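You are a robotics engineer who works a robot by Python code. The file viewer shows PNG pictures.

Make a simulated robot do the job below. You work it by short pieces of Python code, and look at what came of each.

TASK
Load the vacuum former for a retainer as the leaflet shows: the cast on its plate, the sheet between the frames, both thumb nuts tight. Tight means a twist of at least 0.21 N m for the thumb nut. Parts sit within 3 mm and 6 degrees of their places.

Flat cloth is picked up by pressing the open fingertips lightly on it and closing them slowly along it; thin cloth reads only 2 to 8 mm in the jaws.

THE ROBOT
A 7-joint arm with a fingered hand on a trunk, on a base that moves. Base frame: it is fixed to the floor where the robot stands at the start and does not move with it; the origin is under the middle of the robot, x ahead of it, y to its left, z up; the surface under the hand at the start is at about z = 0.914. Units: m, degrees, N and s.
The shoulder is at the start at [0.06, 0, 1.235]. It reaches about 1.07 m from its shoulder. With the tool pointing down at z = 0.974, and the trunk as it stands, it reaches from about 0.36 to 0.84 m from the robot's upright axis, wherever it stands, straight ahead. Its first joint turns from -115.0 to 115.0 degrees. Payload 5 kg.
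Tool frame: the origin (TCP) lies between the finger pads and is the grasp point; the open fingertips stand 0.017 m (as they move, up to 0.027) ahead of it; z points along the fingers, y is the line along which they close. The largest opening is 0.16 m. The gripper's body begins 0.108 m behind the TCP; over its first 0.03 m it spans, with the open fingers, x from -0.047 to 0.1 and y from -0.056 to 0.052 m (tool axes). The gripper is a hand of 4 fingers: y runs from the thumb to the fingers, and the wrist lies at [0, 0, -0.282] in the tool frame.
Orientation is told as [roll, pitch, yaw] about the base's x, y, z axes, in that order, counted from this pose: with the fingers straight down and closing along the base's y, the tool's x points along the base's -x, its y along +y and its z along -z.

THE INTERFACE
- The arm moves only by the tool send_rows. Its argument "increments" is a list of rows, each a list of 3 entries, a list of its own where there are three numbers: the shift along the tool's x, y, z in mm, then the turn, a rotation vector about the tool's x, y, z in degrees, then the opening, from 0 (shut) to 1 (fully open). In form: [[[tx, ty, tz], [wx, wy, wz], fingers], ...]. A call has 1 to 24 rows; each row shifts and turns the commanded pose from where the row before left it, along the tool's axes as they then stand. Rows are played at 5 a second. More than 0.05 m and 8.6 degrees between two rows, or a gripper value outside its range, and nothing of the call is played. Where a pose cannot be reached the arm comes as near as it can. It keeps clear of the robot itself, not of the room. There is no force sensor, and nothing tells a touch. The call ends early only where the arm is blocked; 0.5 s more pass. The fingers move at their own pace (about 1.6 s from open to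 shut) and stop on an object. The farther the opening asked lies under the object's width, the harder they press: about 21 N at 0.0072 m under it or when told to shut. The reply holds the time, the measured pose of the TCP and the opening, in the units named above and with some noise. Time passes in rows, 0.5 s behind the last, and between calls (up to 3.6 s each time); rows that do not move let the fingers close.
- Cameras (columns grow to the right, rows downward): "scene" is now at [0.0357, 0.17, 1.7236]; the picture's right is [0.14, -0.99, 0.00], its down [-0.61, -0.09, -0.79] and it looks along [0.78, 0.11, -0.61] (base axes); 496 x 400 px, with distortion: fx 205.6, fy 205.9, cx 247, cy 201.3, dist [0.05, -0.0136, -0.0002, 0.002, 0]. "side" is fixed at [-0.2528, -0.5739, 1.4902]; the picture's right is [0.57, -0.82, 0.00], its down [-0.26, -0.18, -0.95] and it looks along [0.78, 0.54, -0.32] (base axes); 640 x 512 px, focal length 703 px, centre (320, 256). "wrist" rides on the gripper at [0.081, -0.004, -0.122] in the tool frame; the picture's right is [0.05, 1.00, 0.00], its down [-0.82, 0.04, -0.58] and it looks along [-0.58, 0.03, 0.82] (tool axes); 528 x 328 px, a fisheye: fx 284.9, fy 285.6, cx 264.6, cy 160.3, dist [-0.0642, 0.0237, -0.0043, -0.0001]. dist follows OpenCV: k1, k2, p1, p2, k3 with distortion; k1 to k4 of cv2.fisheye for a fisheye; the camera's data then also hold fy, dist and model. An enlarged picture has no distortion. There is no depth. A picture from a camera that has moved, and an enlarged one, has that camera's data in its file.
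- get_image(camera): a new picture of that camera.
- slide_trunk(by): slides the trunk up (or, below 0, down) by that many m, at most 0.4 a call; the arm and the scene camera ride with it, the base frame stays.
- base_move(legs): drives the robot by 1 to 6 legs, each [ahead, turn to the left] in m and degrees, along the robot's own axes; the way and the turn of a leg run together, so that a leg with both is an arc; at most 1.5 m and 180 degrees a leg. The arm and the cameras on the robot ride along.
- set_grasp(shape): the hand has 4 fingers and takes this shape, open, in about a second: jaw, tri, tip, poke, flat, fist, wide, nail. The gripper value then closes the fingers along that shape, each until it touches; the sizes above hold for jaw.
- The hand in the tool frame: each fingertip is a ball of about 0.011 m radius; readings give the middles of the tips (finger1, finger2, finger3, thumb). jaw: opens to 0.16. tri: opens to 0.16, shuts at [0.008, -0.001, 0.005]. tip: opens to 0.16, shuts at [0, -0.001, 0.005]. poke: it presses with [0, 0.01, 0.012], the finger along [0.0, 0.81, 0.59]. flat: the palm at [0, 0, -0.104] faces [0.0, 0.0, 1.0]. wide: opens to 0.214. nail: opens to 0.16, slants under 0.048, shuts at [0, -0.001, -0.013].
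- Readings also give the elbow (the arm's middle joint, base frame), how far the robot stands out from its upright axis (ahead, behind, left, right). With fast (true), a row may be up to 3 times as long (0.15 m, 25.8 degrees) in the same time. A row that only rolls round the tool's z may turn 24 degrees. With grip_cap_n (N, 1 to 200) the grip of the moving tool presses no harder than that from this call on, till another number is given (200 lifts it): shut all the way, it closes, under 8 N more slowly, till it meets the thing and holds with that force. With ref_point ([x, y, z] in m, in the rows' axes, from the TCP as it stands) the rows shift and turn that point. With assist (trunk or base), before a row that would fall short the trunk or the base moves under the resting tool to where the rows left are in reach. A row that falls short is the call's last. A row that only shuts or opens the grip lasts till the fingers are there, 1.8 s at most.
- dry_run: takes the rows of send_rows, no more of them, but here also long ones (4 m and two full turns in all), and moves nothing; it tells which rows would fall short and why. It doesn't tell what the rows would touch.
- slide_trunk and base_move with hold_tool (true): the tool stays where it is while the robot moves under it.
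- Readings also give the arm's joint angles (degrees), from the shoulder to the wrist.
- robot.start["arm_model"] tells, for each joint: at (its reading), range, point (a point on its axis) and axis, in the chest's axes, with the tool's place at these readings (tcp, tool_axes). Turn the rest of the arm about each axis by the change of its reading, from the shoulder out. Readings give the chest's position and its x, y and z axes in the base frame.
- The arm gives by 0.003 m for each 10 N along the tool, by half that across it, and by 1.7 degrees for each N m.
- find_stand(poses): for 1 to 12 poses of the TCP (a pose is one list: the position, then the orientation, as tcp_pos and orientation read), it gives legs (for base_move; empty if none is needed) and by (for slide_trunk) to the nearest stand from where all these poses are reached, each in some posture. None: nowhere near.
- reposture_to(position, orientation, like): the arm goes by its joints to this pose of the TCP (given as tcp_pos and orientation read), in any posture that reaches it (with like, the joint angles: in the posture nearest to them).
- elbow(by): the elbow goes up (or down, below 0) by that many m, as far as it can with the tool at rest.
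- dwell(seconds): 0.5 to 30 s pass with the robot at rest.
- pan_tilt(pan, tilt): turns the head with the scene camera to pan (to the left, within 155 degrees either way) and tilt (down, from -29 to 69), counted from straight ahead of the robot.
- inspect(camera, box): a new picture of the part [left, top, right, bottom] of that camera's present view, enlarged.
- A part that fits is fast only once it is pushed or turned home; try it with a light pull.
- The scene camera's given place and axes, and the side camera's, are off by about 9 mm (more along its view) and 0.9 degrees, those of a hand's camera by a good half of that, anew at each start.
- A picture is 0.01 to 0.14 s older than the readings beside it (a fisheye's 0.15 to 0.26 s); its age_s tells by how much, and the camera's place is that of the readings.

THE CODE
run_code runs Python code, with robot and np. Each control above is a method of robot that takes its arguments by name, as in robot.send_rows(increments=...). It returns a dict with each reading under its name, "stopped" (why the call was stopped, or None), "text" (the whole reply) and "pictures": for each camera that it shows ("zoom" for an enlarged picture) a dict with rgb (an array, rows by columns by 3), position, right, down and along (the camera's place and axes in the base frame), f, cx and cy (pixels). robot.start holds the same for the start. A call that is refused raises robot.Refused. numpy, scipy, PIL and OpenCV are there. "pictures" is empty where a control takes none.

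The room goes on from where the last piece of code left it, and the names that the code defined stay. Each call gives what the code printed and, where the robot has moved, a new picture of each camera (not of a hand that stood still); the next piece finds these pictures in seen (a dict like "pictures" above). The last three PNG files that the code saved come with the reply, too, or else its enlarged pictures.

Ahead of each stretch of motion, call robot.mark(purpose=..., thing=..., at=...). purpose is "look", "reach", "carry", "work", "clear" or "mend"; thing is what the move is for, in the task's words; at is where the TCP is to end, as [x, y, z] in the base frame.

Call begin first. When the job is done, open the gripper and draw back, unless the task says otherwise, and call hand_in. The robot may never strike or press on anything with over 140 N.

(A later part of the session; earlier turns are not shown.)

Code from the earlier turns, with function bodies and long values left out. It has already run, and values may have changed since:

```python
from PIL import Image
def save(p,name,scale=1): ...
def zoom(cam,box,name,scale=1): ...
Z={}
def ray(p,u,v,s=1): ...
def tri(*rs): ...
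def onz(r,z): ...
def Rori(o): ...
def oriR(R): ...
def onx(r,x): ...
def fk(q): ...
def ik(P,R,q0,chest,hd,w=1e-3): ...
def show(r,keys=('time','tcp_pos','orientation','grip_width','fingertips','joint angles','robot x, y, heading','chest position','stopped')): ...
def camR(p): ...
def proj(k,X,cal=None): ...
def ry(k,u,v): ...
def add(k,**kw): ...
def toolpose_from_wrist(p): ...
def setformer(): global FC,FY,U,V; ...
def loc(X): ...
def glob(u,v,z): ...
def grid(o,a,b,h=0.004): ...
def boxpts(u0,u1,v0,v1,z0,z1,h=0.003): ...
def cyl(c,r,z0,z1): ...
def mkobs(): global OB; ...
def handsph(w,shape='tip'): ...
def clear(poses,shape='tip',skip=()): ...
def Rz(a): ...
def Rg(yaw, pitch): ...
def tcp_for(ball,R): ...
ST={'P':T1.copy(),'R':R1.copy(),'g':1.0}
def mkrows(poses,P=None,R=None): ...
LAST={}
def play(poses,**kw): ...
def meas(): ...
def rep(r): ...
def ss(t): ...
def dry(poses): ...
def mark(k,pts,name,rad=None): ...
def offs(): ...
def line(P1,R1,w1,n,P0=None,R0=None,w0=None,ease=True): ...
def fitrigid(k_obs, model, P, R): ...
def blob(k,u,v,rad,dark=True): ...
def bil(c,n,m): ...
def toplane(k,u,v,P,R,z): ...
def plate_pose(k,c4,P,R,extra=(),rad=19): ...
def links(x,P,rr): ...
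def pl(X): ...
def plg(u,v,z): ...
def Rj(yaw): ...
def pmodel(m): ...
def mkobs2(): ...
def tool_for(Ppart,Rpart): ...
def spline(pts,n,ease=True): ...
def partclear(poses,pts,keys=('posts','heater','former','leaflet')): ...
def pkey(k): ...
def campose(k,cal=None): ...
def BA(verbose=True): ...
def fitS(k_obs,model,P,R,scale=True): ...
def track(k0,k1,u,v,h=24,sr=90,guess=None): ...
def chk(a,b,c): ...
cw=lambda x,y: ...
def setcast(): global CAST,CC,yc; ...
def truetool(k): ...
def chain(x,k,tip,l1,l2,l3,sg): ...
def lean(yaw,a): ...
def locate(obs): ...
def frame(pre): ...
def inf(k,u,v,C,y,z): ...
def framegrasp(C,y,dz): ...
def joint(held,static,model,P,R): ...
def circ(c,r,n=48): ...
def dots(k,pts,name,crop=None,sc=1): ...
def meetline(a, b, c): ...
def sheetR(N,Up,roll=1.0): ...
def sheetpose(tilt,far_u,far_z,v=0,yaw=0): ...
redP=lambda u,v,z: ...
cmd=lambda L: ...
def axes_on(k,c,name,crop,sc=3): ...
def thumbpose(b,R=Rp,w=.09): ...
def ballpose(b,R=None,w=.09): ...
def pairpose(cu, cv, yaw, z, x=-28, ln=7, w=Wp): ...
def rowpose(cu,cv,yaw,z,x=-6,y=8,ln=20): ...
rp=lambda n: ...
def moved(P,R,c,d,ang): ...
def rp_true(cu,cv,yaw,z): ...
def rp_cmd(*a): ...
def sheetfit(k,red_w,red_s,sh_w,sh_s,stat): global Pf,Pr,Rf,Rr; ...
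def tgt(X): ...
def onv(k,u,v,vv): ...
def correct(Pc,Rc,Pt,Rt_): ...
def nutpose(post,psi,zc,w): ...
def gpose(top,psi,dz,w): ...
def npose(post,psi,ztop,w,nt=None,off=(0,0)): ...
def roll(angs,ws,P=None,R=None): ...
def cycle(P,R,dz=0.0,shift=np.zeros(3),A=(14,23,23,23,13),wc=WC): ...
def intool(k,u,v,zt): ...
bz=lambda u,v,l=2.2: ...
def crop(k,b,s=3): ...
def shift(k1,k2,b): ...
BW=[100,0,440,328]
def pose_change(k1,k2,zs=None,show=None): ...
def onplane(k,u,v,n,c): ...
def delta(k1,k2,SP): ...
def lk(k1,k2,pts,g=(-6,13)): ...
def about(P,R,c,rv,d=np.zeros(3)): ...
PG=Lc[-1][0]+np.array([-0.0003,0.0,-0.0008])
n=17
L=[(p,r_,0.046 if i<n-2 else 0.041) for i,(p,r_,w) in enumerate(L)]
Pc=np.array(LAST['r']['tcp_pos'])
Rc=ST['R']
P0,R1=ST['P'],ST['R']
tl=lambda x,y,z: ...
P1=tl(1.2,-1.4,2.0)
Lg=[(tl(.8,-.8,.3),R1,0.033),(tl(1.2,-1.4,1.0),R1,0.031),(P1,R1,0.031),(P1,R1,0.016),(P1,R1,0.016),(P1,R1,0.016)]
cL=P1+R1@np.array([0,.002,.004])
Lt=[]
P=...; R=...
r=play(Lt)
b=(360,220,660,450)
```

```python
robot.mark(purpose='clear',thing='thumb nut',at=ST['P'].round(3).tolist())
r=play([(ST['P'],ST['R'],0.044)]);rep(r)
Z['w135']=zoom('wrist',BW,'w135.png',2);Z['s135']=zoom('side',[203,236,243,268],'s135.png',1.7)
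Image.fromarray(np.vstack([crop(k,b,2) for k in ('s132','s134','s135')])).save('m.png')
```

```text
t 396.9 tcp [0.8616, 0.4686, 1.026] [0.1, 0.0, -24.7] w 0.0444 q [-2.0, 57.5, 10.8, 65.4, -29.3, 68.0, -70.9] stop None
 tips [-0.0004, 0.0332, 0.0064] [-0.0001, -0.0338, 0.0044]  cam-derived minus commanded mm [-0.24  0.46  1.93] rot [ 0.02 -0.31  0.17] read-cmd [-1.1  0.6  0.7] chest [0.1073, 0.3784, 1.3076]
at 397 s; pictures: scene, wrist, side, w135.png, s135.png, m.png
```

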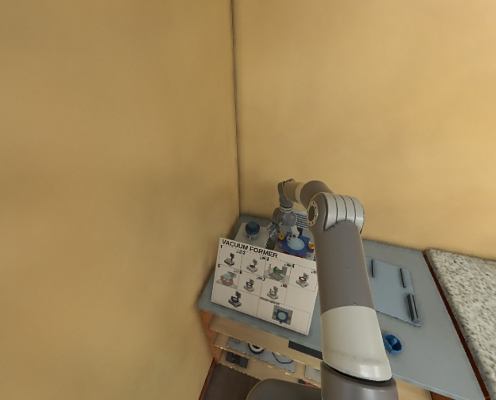

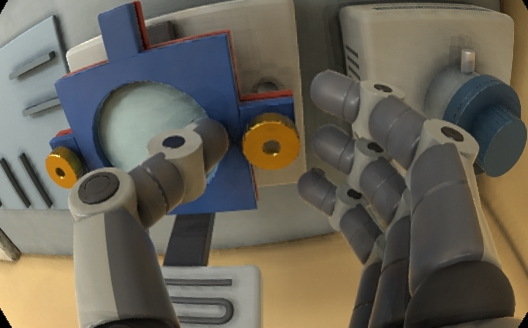

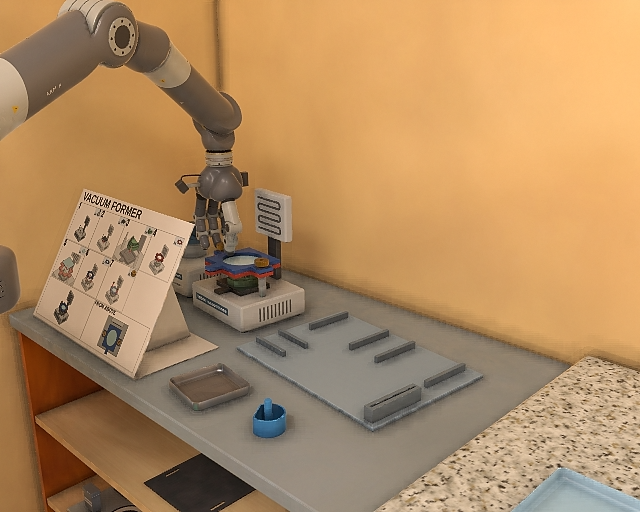

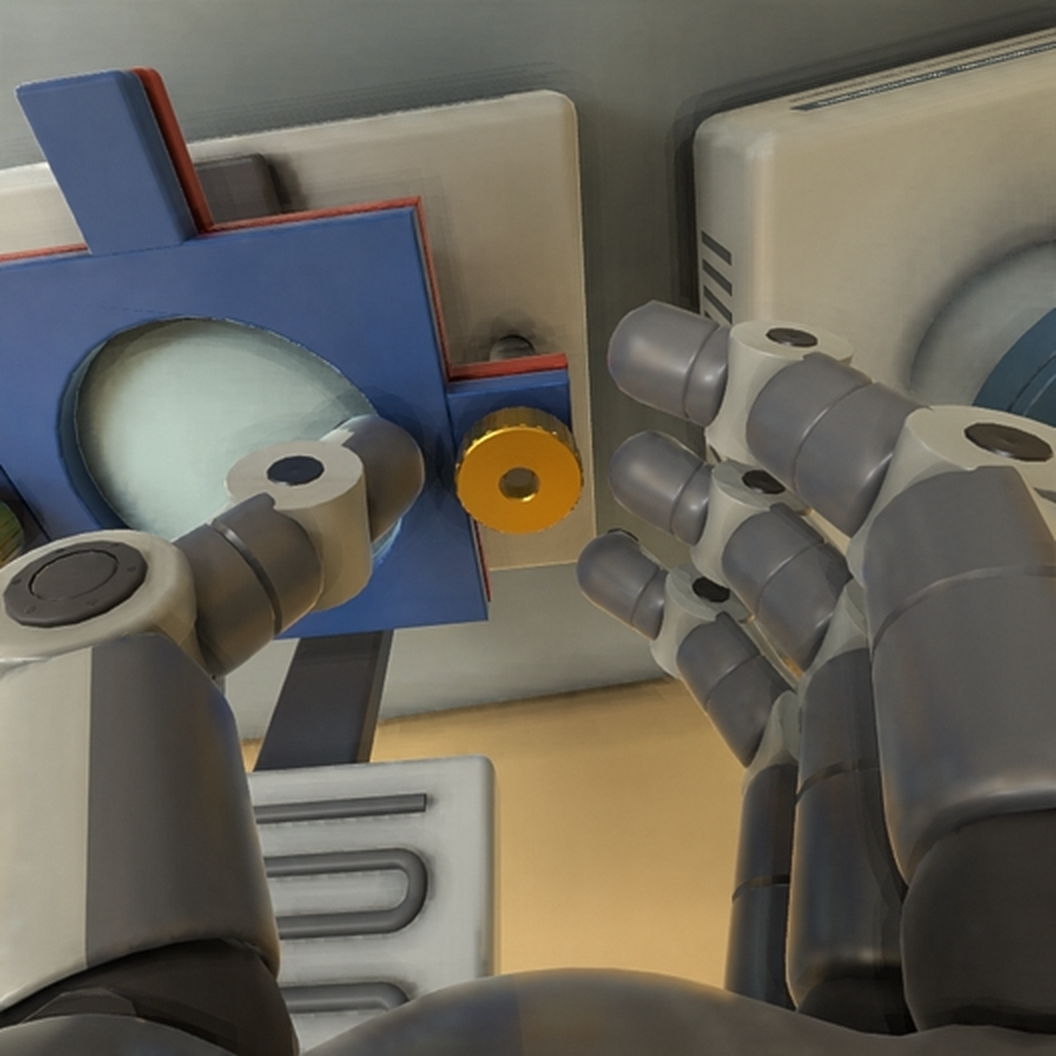

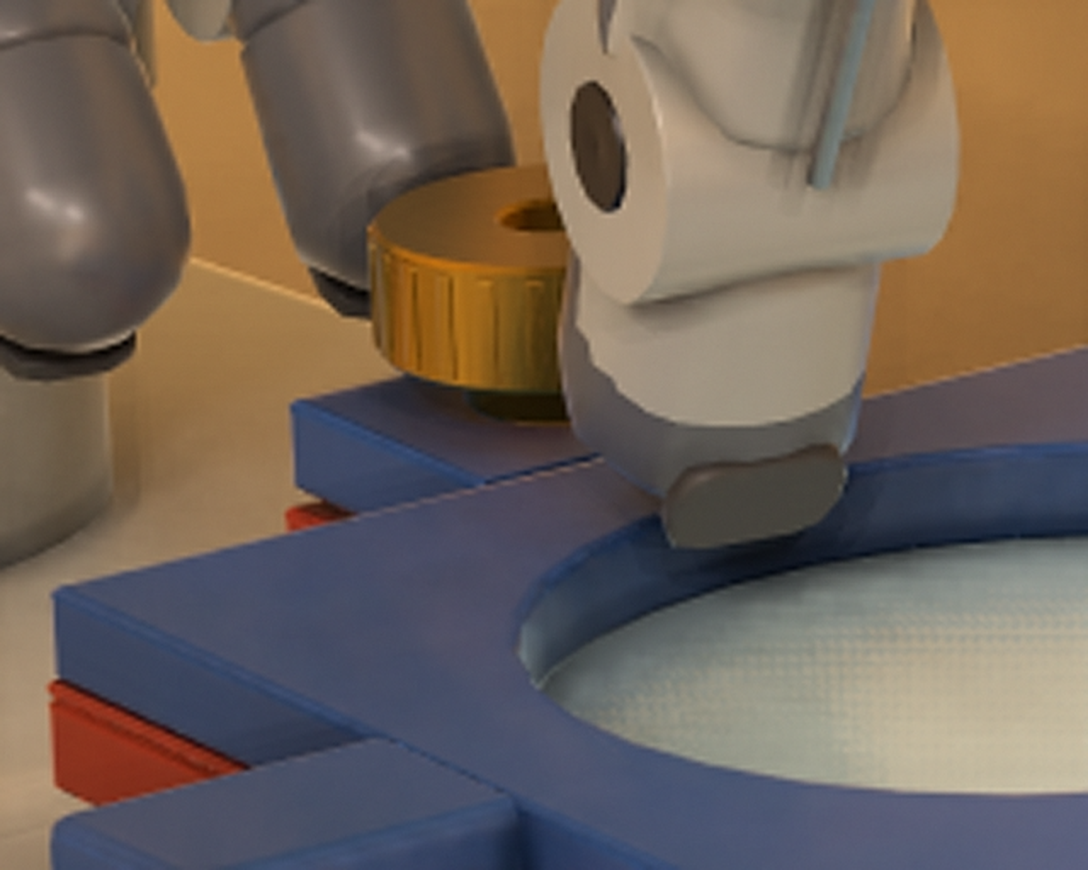

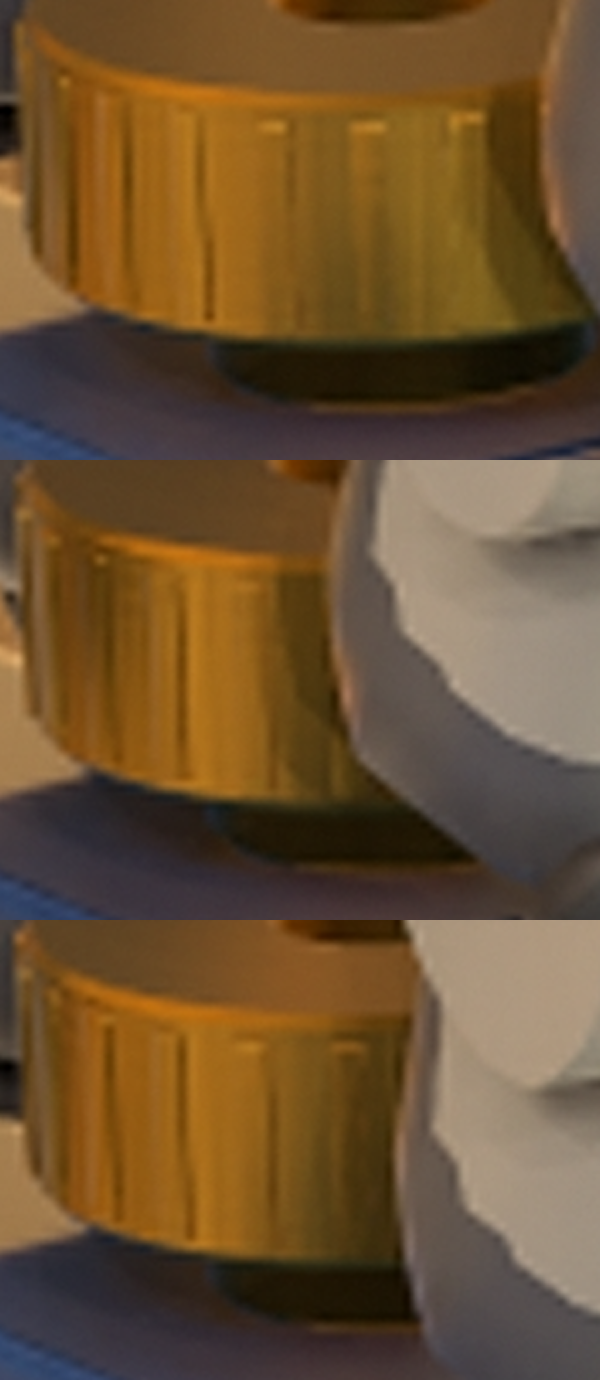

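```python
P0,R0=ST['P'],ST['R']
PE=glob(-55,55,255)
pts=[P0,P0+[0,0,0.025],glob(-15,72,160),PE]
n=10
Ps,t=spline(pts,n,1)
L=[(Ps[i],R0,0.044+0.056*ss(np.clip((i-1)/7,0,1))) for i in range(n)]
dry(L);cs=[clear([l],'jaw',skip=('sheet',)) for l in L]
print([(c['nuts'][0],c['heater'][0],c['leaflet'][0]) for c in cs])
if min(c['heater'][0] for c in cs)>10 and min(c['leaflet'][0] for c in cs)>30:
    robot.mark(purpose='clear',thing='thumb nut',at=PE.round(3).tolist())
    r=play(L);rep(r)
    Z['s136']=zoom('side',[195,232,300,316],'s136.png',1.7)
    Z['c136']=zoom('scene',[266,215,322,262],'c136.png',2)
    Z['w136']=zoom('wrist',[140,0,400,220],'w136.png',2)
```

```text
max step 24.113467855121957 0.0 10
every row is in reach
fingertips at the last pose, as now bent (base frame): [[0.793, 0.509, 1.194], [0.82, 0.497, 1.194], [0.847, 0.483, 1.194], [0.792, 0.436, 1.196]]
[(np.float64(3.2), np.float64(33.3), np.float64(96.9)), (np.float64(12.7), np.float64(39.3), np.float64(99.9)), (np.float64(31.0), np.float64(51.7), np.float64(103.8)), (np.float64(53.5), np.float64(59.5), np.float64(108.6)), (np.float64(76.2), np.float64(66.9), np.float64(117.4)), (np.float64(98.1), np.float64(74.4), np.float64(128.8)), (np.float64(118.7), np.float64(81.9), np.float64(135.3)), (np.float64(136.4), np.float64(91.1), np.float64(130.5)), (np.float64(149.9), np.float64(99.5), np.float64(127.2)), (np.float64(158.3), np.float64(105.2), np.float64(125.3))]
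t 399.4 tcp [0.8056, 0.4676, 1.1996] [0.0, 0.1, -24.7] w 0.0974 q [-1.1, 37.6, 11.5, 74.9, -30.5, 80.8, -75.8] stop None
 tips [0.0001, 0.06, 0.0067] [0.0, -0.0618, 0.0038]  cam-derived minus commanded mm [0.78 1.45 2.06] rot [-0.   -0.02  0.26] read-cmd [-1.1  1.1  0.3] chest [0.1074, 0.3784, 1.3076]
at 399 s; pictures: scene, wrist, side, s136.png, c136.png, w136.png
```

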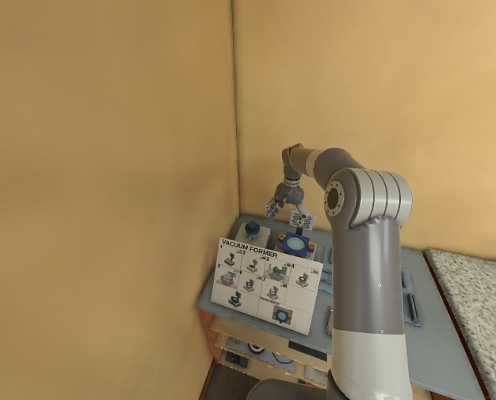

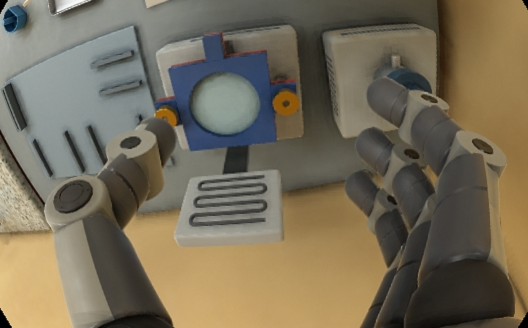

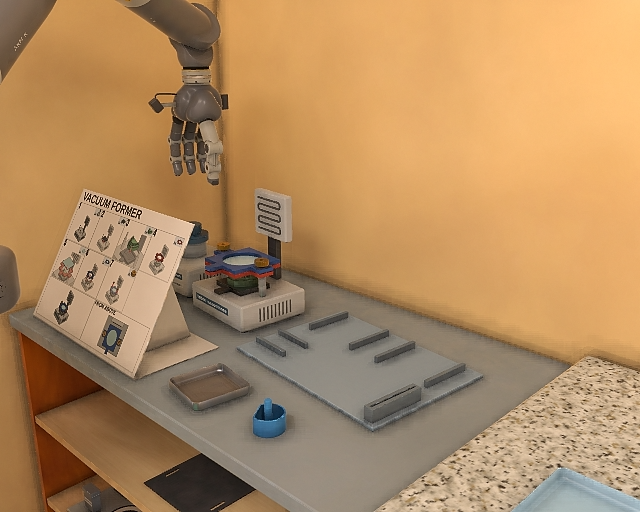

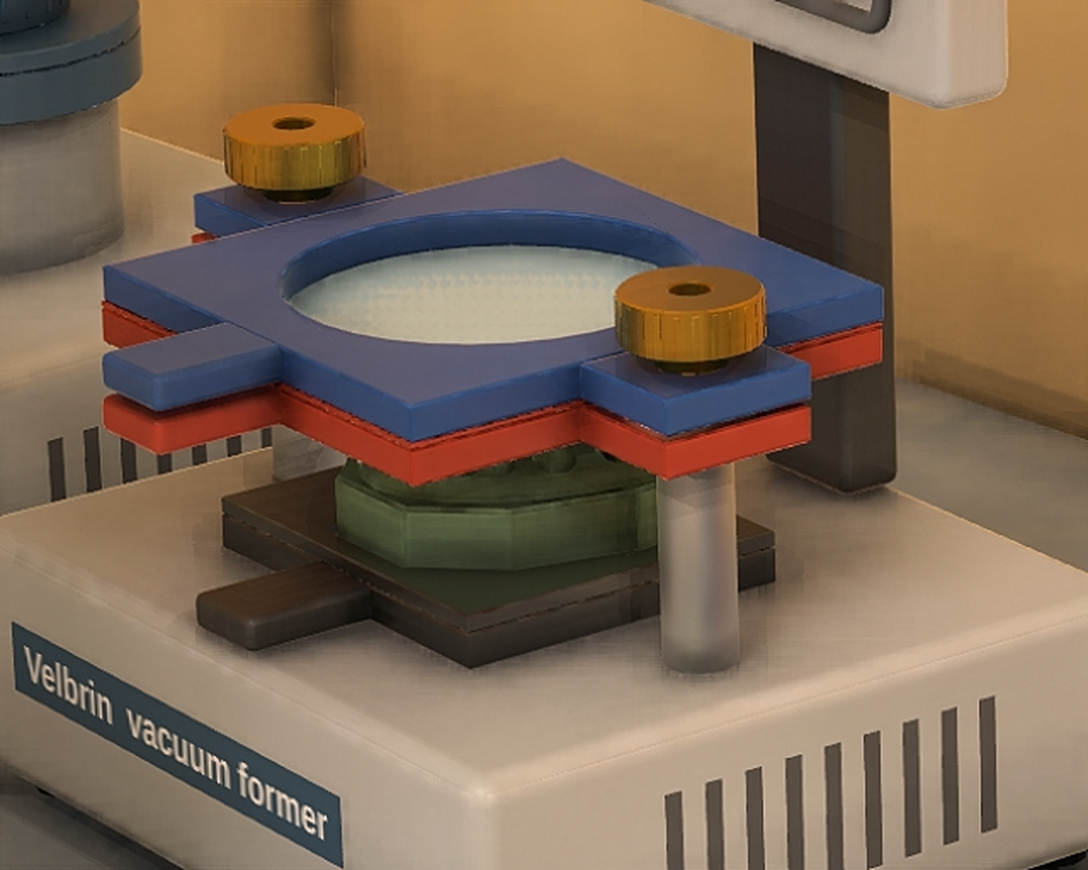

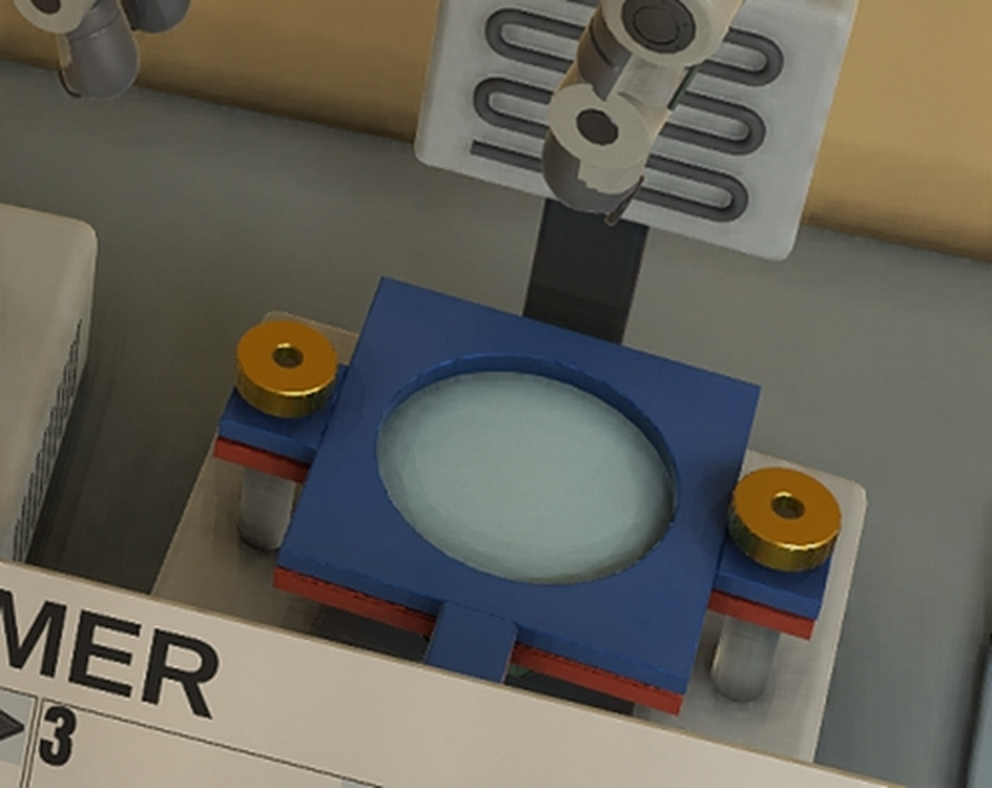

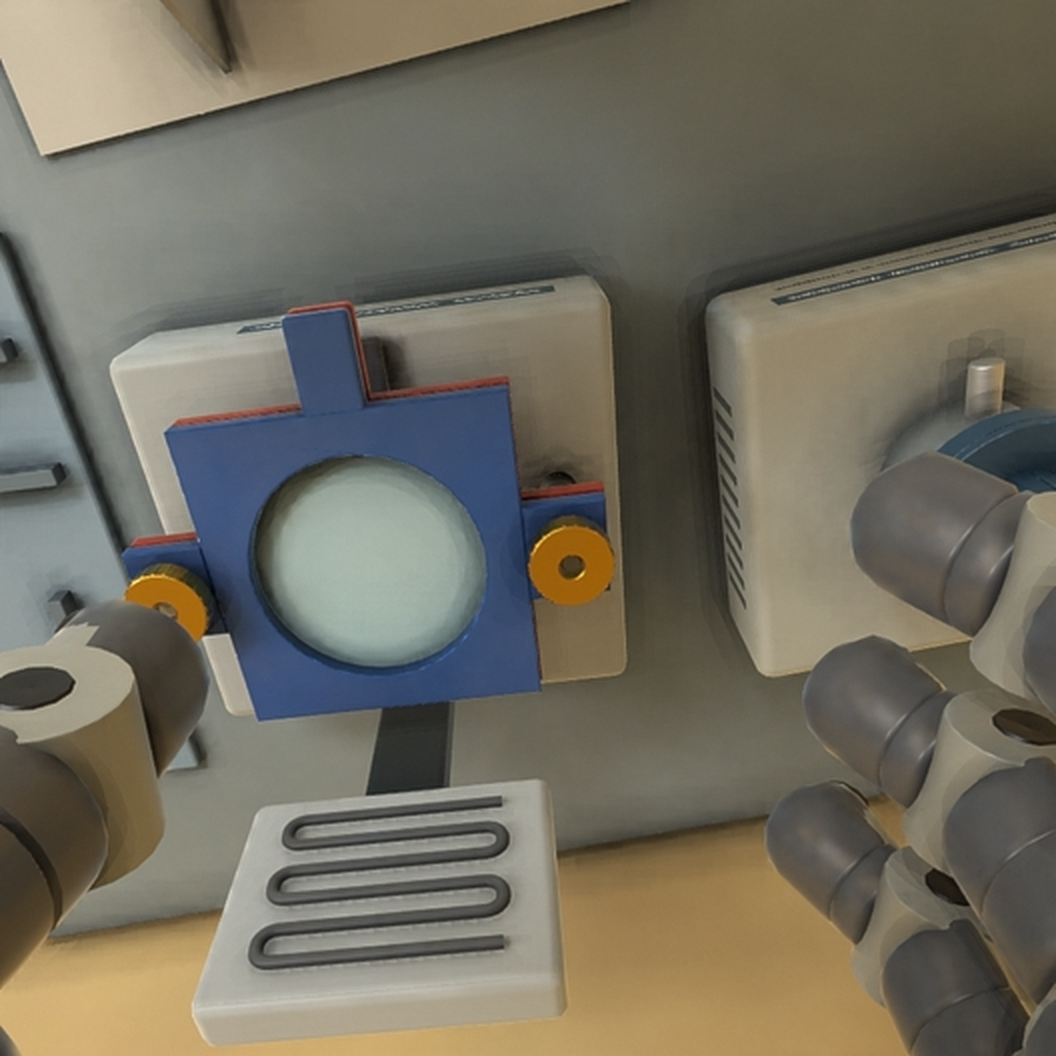

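```python
Z['c137']=zoom('scene',[205,232,330,340],'c137.png',2)
Z['s138']=zoom('side',[205,240,285,295],'s138.png',1.7)
for nm,bb in [('plate',(130,690,500,840)),('cast',(300,590,720,710)),('former',(850,480,1060,620))]:
    print(nm,shift('s84b','s138',bb))
Z['c139']=zoom('scene',[255,280,318,336],'c139.png',2)
```

```text
plate (array([-0.19, -0.06], dtype=float32), 0.999)
cast (array([ 0.05, -0.02], dtype=float32), 0.996)
former (array([ 0.23, -0.05], dtype=float32), 0.959)
at 399 s; pictures: c137.png, s138.png, c139.png
```

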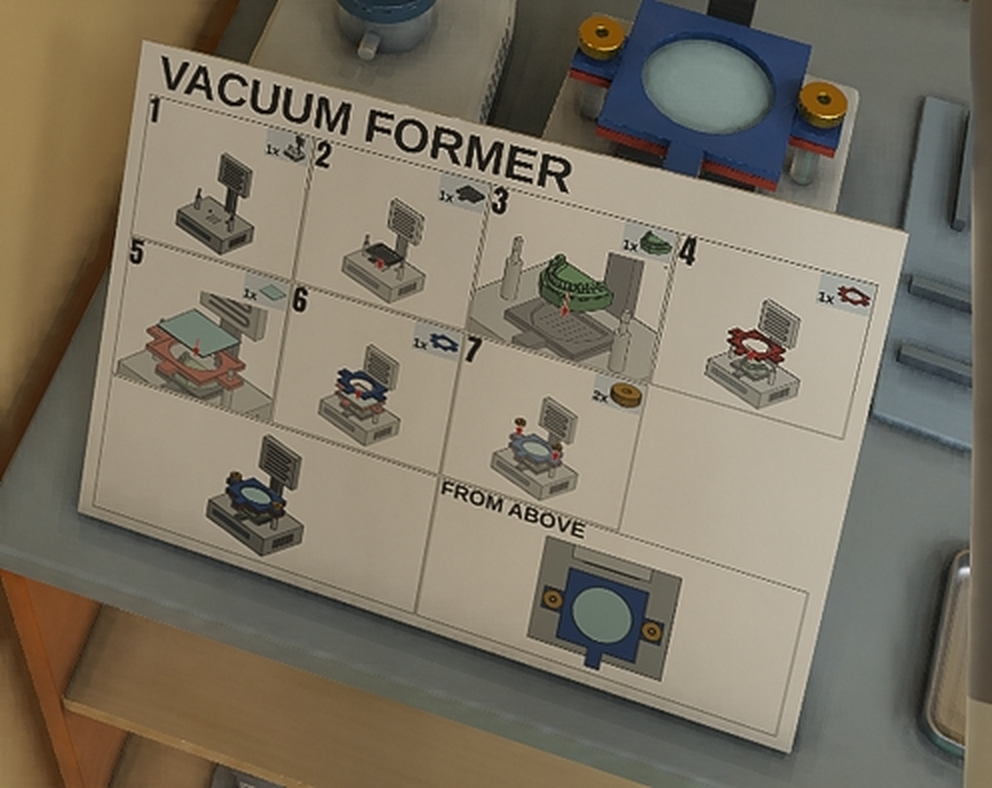

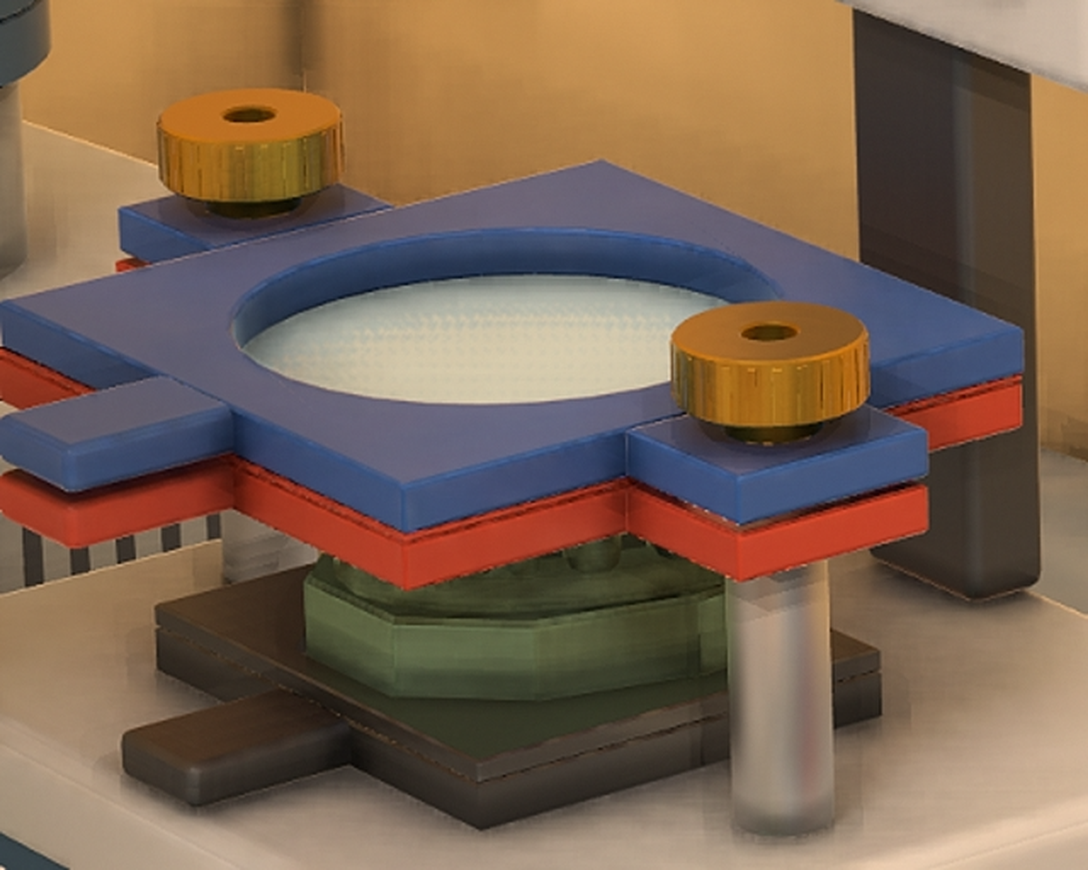

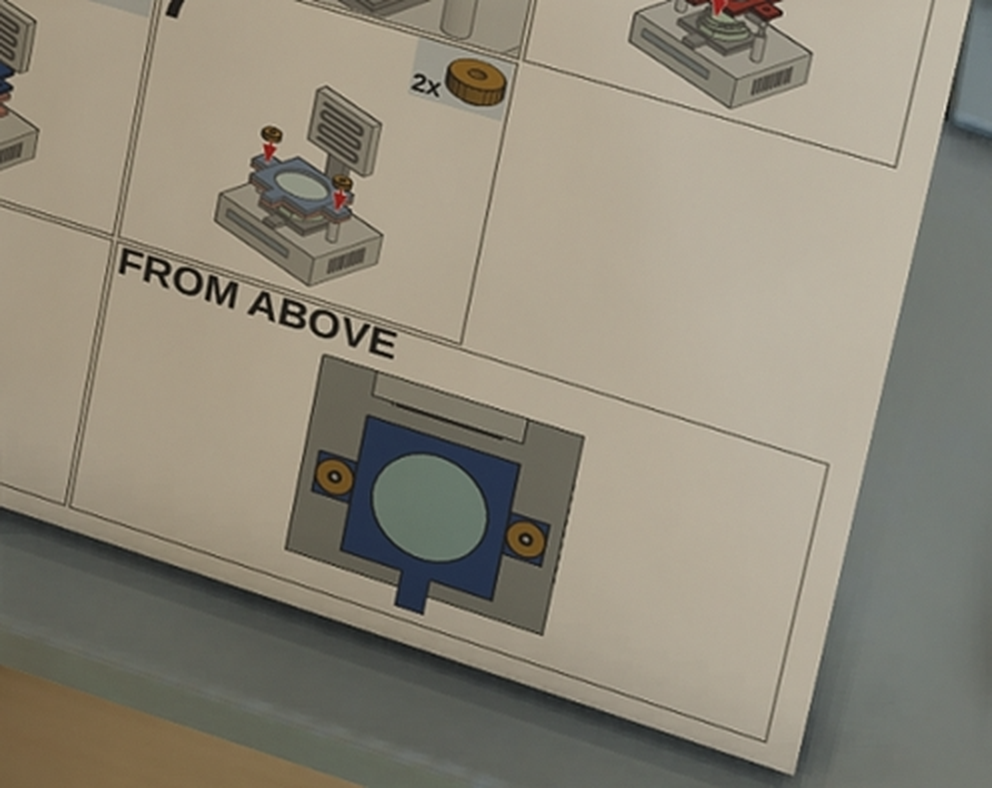

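Request:
hand_in()

```text
Handed in.
```

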